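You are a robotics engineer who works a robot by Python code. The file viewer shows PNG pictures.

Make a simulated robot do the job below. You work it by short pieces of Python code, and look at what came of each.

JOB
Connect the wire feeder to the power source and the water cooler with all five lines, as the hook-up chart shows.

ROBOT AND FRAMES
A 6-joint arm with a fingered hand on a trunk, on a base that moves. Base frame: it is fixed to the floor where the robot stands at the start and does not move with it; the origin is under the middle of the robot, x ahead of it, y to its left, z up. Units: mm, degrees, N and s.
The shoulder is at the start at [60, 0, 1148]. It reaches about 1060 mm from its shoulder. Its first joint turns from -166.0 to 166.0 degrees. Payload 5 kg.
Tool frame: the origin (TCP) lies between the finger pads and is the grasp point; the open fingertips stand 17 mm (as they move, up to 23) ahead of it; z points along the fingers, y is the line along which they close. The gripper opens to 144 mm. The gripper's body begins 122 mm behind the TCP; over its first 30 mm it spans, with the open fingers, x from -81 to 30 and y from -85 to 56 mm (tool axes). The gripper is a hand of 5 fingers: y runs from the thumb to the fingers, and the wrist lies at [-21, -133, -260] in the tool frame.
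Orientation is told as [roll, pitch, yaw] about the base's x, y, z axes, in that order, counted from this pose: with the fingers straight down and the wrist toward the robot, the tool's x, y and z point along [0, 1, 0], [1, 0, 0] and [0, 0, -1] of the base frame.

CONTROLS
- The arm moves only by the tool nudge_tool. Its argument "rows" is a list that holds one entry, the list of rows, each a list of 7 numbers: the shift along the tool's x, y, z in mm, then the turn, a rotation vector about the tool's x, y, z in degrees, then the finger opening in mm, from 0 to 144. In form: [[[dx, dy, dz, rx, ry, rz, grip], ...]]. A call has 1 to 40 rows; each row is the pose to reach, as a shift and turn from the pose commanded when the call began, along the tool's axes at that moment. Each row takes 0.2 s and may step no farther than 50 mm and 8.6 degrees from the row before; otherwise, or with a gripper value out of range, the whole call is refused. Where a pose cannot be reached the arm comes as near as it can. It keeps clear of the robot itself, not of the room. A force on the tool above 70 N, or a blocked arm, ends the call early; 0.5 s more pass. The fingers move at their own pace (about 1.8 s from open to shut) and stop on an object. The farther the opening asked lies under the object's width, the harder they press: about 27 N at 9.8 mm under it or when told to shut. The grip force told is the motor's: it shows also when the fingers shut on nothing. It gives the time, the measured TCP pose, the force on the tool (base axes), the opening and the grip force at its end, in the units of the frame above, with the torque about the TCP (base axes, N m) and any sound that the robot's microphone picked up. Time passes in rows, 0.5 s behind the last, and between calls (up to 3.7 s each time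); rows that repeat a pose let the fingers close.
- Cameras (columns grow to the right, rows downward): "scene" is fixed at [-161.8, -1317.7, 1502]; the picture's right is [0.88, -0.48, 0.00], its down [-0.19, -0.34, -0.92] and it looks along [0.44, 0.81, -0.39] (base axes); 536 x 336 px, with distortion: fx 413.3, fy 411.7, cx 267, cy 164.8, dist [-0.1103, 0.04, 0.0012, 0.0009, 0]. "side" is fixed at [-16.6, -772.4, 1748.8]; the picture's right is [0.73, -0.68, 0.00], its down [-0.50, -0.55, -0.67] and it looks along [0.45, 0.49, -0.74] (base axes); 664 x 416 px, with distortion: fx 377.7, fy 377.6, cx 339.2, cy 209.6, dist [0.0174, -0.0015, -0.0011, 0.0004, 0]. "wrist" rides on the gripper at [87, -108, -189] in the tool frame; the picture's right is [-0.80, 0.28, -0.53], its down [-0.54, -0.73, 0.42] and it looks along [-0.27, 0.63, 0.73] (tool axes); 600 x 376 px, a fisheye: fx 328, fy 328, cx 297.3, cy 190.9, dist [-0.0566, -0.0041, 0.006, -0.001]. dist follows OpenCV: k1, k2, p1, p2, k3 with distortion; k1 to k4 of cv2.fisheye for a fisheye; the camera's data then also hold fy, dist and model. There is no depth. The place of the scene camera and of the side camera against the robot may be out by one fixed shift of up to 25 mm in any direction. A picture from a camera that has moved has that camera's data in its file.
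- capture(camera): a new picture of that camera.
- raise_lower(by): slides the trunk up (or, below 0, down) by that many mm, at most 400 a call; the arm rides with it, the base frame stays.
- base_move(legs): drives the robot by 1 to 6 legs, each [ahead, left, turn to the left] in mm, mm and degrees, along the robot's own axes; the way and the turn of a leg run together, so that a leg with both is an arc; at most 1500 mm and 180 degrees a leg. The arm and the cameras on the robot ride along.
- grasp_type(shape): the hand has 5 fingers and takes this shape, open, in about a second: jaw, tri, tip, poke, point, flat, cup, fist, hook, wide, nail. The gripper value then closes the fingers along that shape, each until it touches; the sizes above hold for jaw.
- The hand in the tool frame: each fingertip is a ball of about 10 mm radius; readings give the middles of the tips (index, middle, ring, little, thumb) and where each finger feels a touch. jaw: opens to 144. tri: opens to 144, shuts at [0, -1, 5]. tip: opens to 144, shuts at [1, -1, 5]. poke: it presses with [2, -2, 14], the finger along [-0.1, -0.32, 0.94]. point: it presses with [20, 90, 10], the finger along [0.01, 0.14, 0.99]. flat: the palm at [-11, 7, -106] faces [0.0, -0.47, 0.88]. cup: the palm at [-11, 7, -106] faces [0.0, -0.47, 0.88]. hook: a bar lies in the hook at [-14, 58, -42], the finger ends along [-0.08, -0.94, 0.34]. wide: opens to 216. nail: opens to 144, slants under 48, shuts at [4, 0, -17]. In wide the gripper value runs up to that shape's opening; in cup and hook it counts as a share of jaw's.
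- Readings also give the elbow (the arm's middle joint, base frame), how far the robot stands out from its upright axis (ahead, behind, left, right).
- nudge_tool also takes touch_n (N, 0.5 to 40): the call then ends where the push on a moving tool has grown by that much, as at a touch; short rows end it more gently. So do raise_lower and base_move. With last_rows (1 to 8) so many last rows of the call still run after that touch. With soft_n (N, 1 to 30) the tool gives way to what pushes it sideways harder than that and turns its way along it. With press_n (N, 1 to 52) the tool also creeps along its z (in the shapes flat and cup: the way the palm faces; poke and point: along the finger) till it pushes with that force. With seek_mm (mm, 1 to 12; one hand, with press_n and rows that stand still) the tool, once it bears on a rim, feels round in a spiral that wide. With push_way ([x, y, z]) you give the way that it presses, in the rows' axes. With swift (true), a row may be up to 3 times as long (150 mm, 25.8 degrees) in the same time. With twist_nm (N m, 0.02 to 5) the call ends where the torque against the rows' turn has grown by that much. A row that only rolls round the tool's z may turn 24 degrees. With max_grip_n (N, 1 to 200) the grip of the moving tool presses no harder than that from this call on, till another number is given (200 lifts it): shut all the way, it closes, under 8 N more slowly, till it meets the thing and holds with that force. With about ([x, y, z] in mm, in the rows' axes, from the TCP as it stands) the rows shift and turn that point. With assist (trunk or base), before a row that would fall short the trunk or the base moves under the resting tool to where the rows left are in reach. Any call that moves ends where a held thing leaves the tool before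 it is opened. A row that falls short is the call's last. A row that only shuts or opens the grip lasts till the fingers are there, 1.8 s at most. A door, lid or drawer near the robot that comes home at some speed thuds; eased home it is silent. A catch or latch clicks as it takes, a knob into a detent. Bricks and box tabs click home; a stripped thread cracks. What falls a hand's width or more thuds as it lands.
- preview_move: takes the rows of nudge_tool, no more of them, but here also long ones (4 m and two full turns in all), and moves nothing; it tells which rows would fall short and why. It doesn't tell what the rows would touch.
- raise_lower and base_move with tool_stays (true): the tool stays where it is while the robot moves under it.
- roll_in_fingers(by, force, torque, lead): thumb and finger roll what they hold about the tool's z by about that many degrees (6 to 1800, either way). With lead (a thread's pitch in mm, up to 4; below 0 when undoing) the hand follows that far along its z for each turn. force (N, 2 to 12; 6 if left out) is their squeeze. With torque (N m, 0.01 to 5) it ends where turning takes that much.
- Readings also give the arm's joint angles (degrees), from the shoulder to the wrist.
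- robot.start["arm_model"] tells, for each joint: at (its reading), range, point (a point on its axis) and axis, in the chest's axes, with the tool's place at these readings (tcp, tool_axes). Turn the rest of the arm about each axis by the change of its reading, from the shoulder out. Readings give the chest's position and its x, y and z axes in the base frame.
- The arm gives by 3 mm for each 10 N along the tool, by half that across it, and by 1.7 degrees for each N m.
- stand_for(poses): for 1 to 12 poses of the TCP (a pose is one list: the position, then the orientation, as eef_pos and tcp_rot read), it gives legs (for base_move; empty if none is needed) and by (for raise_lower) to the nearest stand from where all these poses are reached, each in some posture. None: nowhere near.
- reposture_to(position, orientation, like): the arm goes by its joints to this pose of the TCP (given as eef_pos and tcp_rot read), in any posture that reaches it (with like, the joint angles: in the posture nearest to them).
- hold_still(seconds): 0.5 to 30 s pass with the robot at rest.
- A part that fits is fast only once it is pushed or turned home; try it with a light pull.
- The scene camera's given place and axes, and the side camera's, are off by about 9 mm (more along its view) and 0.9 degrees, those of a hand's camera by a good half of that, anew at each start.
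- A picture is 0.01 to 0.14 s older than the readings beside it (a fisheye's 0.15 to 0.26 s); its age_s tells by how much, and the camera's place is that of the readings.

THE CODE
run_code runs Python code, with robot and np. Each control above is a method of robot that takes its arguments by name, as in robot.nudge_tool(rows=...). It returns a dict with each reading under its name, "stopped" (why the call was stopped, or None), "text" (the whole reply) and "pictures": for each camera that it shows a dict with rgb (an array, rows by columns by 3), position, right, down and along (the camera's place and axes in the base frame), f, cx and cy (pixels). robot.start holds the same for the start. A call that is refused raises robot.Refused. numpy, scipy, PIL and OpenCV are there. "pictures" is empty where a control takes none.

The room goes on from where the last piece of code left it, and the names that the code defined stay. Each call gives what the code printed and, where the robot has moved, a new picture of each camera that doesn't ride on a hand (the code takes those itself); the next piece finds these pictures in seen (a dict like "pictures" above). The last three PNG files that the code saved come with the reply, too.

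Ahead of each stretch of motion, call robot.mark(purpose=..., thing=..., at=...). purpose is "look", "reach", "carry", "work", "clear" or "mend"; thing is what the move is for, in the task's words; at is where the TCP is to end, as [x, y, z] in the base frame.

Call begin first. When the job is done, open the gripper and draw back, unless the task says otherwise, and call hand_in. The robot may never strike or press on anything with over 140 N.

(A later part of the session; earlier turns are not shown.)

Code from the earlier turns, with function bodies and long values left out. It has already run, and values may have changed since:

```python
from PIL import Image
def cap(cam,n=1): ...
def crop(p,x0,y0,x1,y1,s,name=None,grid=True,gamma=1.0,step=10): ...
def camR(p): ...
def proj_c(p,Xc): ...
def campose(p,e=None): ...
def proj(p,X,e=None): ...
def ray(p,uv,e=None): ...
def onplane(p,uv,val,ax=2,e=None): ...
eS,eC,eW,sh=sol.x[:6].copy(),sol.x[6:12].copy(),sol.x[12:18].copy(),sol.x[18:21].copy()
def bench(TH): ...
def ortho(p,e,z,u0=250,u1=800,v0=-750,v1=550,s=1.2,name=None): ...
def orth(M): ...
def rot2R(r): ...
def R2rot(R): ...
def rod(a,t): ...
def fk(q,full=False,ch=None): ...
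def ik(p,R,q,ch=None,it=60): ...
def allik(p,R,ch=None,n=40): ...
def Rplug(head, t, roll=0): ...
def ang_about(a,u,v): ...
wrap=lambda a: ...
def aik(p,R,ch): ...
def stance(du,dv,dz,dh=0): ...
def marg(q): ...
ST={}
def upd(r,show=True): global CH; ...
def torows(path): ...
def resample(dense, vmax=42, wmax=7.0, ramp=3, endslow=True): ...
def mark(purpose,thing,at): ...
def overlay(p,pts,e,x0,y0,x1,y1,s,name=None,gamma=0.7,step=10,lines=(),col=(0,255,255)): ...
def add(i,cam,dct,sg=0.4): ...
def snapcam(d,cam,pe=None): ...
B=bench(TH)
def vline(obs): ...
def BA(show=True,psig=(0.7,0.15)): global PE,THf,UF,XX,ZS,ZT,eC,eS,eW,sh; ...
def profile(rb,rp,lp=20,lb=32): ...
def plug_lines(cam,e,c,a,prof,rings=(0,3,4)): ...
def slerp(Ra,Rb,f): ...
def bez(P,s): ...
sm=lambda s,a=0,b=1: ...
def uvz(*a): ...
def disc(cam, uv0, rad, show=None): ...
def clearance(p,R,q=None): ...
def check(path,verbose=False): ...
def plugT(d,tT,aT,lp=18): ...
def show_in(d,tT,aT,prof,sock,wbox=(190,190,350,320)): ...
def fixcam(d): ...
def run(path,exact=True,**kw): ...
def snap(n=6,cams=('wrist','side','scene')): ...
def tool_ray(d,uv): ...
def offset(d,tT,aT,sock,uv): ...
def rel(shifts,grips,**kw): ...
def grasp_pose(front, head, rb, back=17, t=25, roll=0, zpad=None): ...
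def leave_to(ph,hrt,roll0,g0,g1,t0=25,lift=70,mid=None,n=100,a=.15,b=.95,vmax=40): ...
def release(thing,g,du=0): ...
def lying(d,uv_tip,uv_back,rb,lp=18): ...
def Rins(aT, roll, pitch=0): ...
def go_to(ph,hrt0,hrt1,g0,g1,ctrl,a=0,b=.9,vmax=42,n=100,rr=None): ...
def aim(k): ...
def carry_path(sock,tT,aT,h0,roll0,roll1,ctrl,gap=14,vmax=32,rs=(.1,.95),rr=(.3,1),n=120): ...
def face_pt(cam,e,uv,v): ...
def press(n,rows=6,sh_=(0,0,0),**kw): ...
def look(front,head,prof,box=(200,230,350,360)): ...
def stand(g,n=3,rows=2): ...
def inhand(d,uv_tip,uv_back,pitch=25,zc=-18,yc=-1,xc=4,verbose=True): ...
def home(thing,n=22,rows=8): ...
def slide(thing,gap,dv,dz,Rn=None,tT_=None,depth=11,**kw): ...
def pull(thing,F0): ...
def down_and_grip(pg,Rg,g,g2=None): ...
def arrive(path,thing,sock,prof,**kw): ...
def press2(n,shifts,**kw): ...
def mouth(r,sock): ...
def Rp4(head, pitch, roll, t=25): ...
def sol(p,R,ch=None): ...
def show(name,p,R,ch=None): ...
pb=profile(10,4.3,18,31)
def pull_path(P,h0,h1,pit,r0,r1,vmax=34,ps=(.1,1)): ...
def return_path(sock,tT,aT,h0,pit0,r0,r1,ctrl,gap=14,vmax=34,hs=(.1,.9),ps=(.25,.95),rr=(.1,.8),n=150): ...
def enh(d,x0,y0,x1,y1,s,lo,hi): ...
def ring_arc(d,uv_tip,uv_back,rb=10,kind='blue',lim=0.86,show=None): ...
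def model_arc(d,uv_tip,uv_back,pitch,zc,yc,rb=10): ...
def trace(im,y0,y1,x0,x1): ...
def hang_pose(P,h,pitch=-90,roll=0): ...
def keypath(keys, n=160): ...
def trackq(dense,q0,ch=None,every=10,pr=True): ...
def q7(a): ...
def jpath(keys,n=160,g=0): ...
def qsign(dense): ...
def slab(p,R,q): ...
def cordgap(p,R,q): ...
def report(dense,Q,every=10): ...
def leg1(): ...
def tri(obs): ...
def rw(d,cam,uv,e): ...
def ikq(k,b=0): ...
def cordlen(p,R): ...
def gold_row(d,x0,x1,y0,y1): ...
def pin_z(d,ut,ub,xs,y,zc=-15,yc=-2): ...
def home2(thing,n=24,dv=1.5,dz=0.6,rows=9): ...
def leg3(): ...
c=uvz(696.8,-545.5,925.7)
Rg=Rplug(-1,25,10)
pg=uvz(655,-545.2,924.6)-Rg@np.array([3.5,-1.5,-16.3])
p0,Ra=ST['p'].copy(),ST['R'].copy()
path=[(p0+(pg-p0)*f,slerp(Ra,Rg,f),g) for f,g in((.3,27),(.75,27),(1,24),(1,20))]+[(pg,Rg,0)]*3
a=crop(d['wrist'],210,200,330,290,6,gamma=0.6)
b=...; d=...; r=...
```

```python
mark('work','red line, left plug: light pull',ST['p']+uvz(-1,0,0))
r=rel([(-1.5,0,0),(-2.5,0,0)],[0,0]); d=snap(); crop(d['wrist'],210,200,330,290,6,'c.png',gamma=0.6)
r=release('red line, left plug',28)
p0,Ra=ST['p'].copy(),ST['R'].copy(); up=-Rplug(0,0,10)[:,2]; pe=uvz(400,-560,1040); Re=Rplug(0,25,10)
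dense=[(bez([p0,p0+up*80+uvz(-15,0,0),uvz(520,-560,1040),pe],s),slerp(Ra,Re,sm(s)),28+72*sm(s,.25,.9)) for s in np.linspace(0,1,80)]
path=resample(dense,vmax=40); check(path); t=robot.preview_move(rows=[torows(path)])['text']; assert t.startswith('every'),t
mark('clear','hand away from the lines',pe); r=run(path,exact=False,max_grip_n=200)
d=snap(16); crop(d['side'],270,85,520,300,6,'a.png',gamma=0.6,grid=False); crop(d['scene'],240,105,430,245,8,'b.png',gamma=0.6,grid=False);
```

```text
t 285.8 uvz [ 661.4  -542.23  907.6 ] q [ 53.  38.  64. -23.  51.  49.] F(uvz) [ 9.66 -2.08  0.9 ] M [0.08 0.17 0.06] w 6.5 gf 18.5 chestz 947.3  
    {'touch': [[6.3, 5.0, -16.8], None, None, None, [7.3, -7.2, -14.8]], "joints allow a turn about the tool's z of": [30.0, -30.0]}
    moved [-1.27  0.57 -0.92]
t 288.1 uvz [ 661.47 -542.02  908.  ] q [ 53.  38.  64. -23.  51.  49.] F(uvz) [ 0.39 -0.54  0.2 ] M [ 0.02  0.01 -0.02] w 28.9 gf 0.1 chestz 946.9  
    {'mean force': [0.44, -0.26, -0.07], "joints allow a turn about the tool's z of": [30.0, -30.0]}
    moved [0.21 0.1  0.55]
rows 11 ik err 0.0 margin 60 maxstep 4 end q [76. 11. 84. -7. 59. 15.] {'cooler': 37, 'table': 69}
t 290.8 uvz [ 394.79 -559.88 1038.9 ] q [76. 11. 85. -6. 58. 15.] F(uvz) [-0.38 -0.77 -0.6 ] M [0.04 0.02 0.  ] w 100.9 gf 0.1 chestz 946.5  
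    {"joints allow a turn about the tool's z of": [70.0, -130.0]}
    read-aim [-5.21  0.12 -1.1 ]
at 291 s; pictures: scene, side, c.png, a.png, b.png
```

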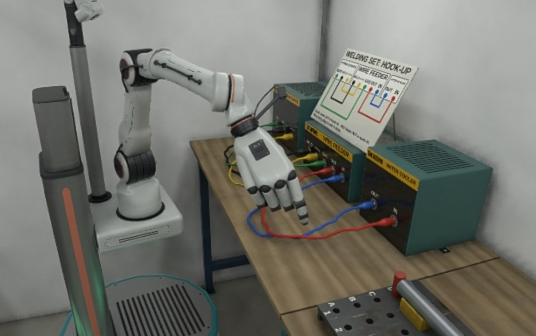

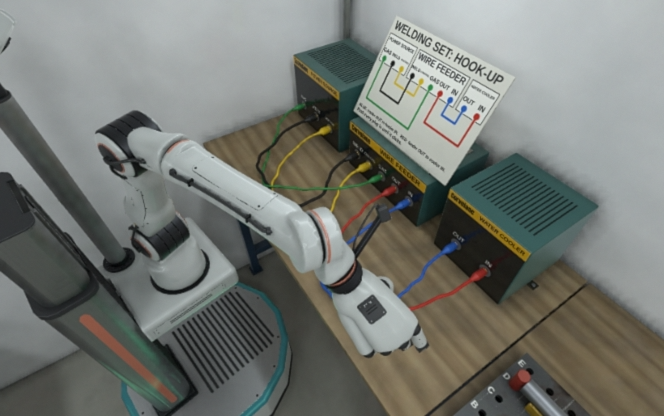

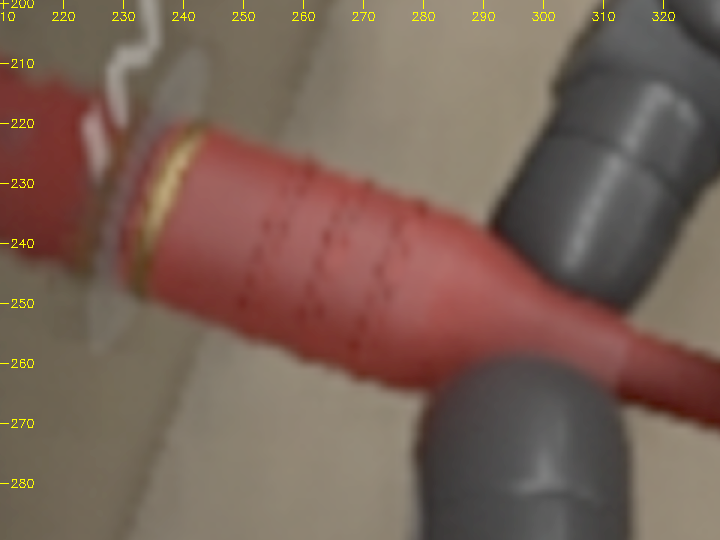

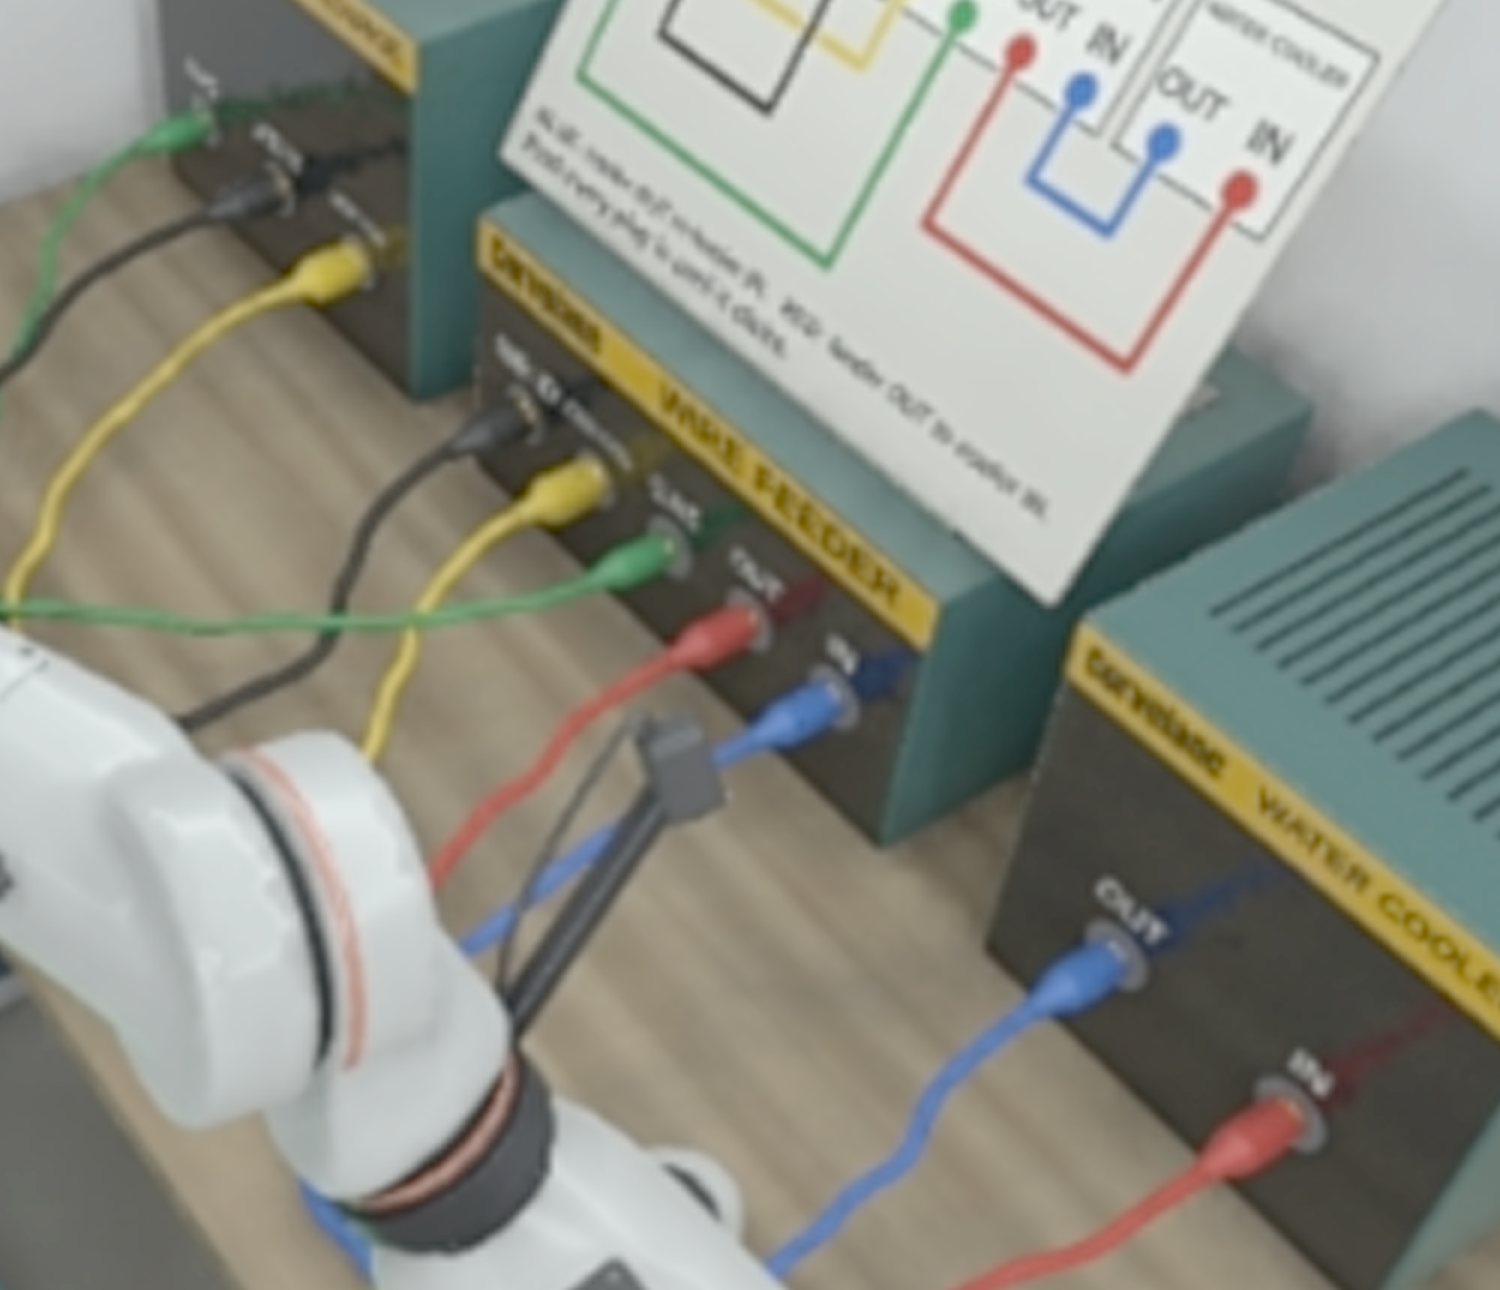

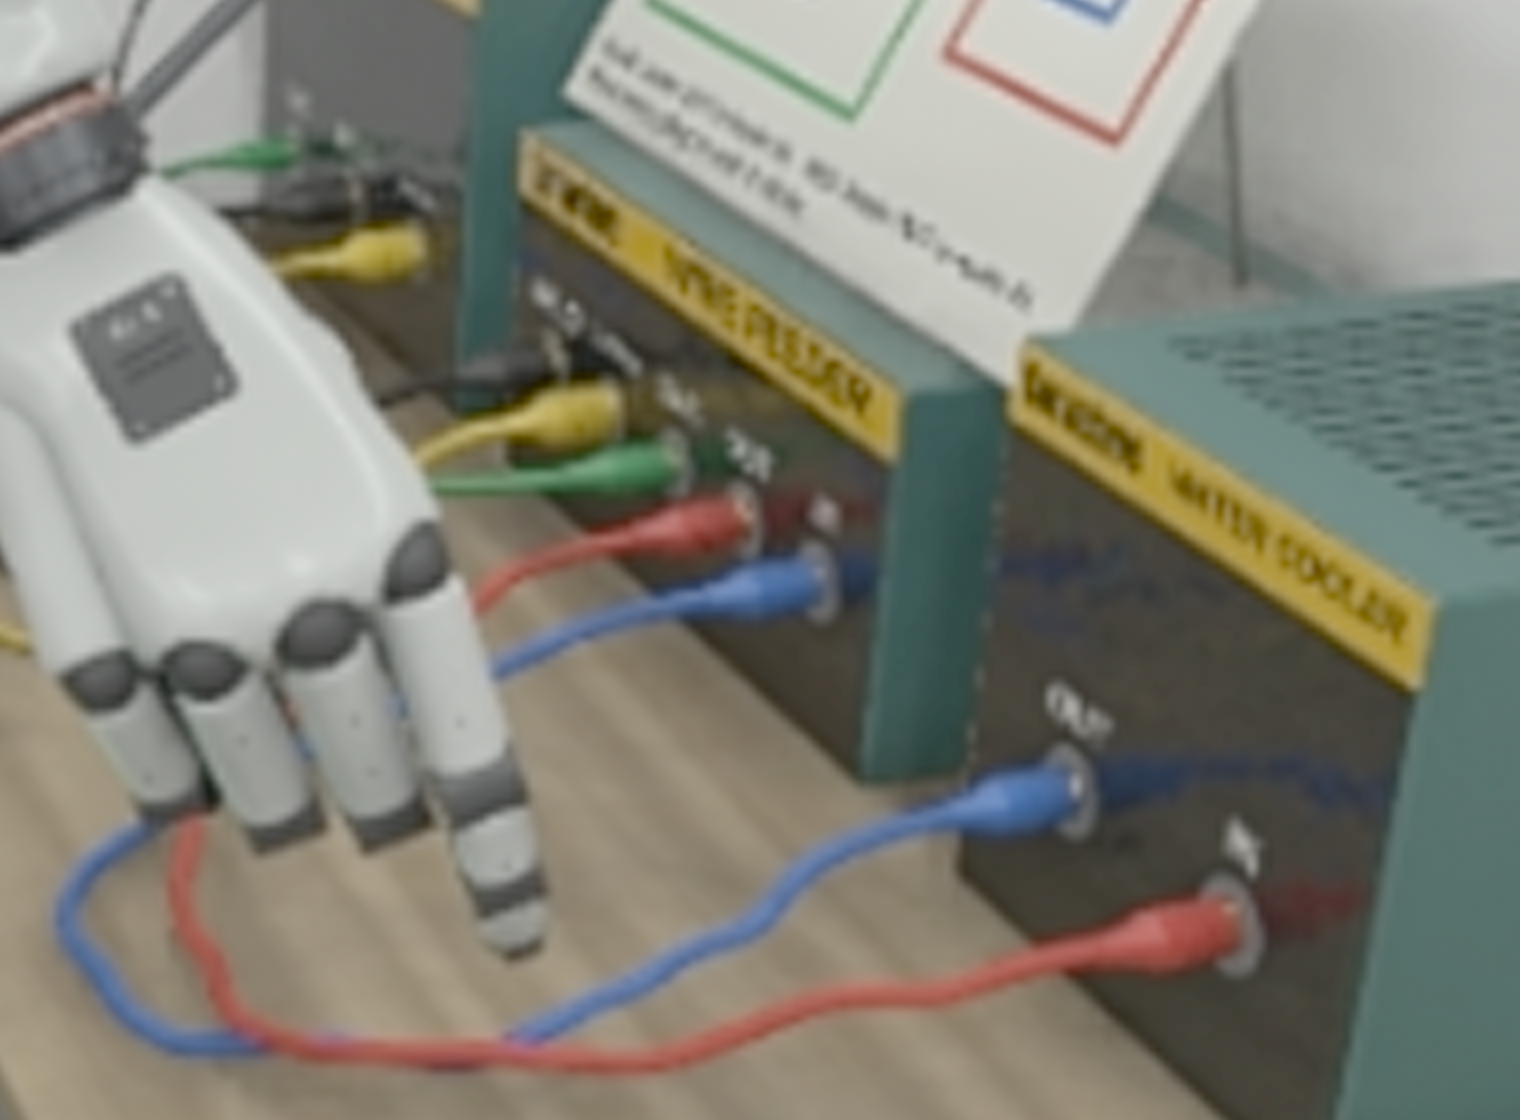

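```python
from PIL import Image
for cam in ["side","scene"]:
    r = robot.capture(camera=cam)
    im = Image.fromarray(np.asarray(r["pictures"][cam]["rgb"]).astype(np.uint8))
    im = im.resize((im.width*2, im.height*2), Image.LANCZOS)
    im.save(f"/tmp/final_{cam}.png")
print(r["text"][:800])
```

```text
taken
at 291 s; pictures: final_side.png, final_scene.png
```

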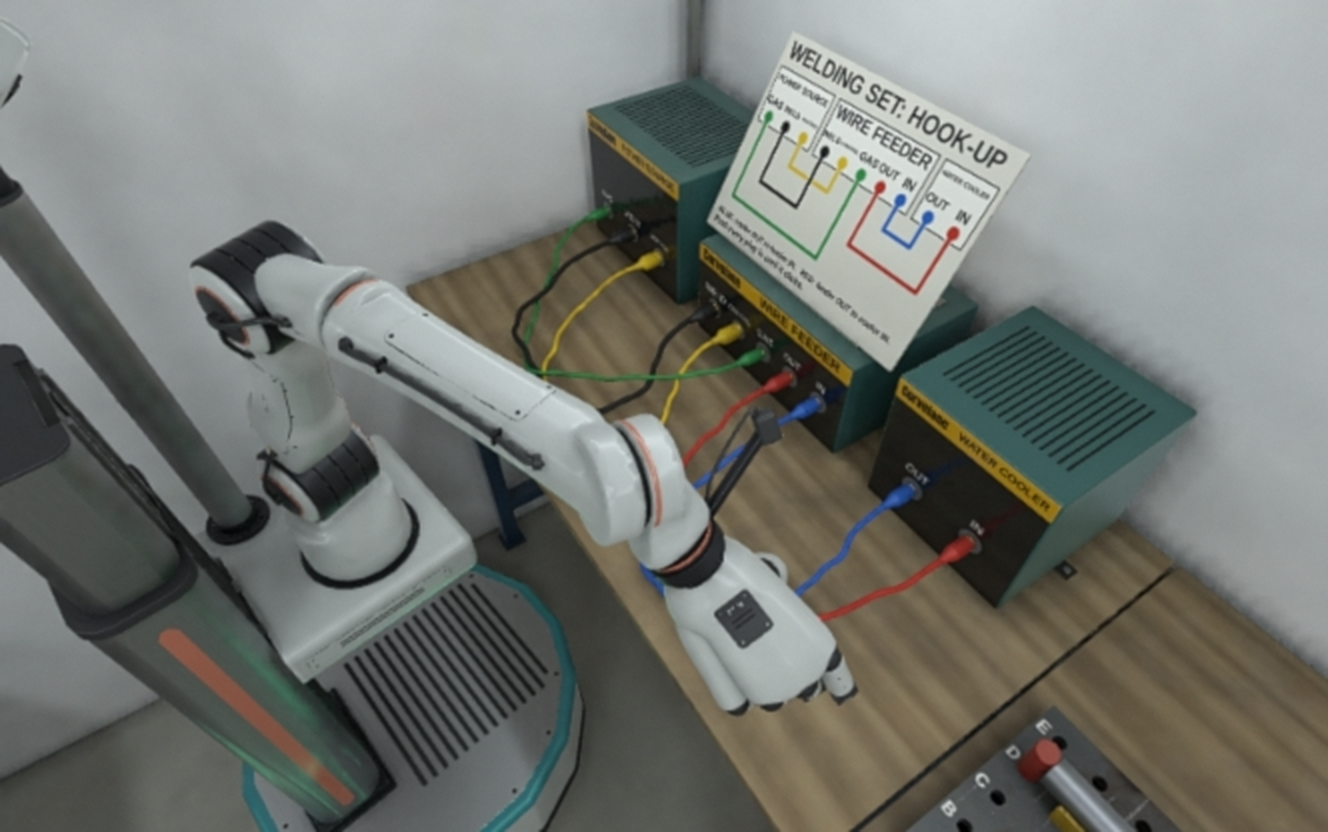

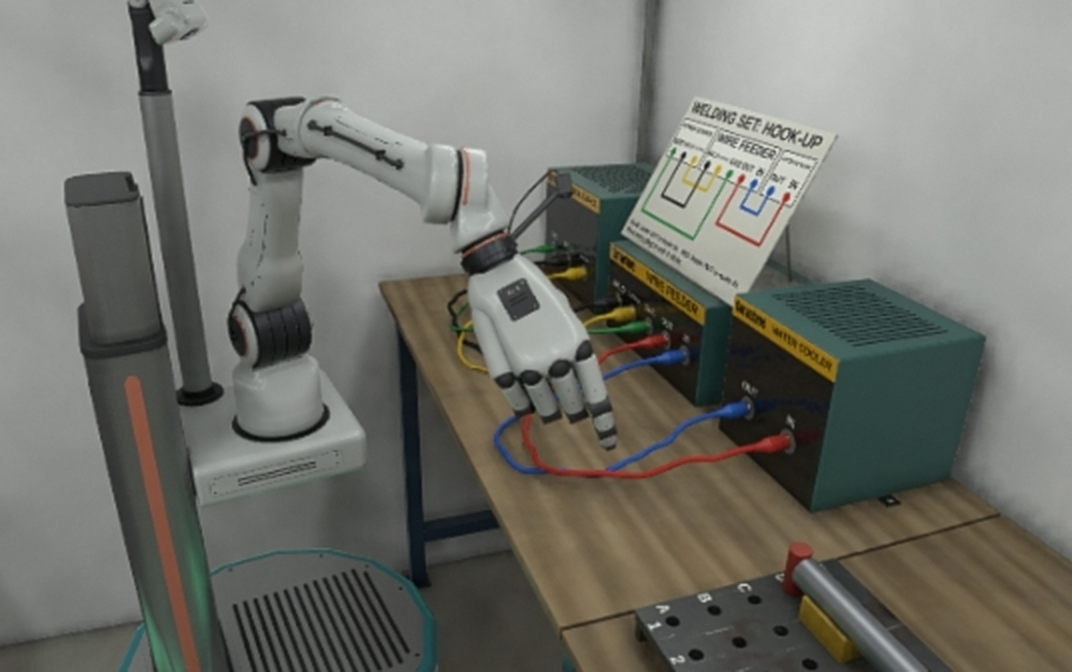

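Request:
hand_in()

```text
Handed in.
```

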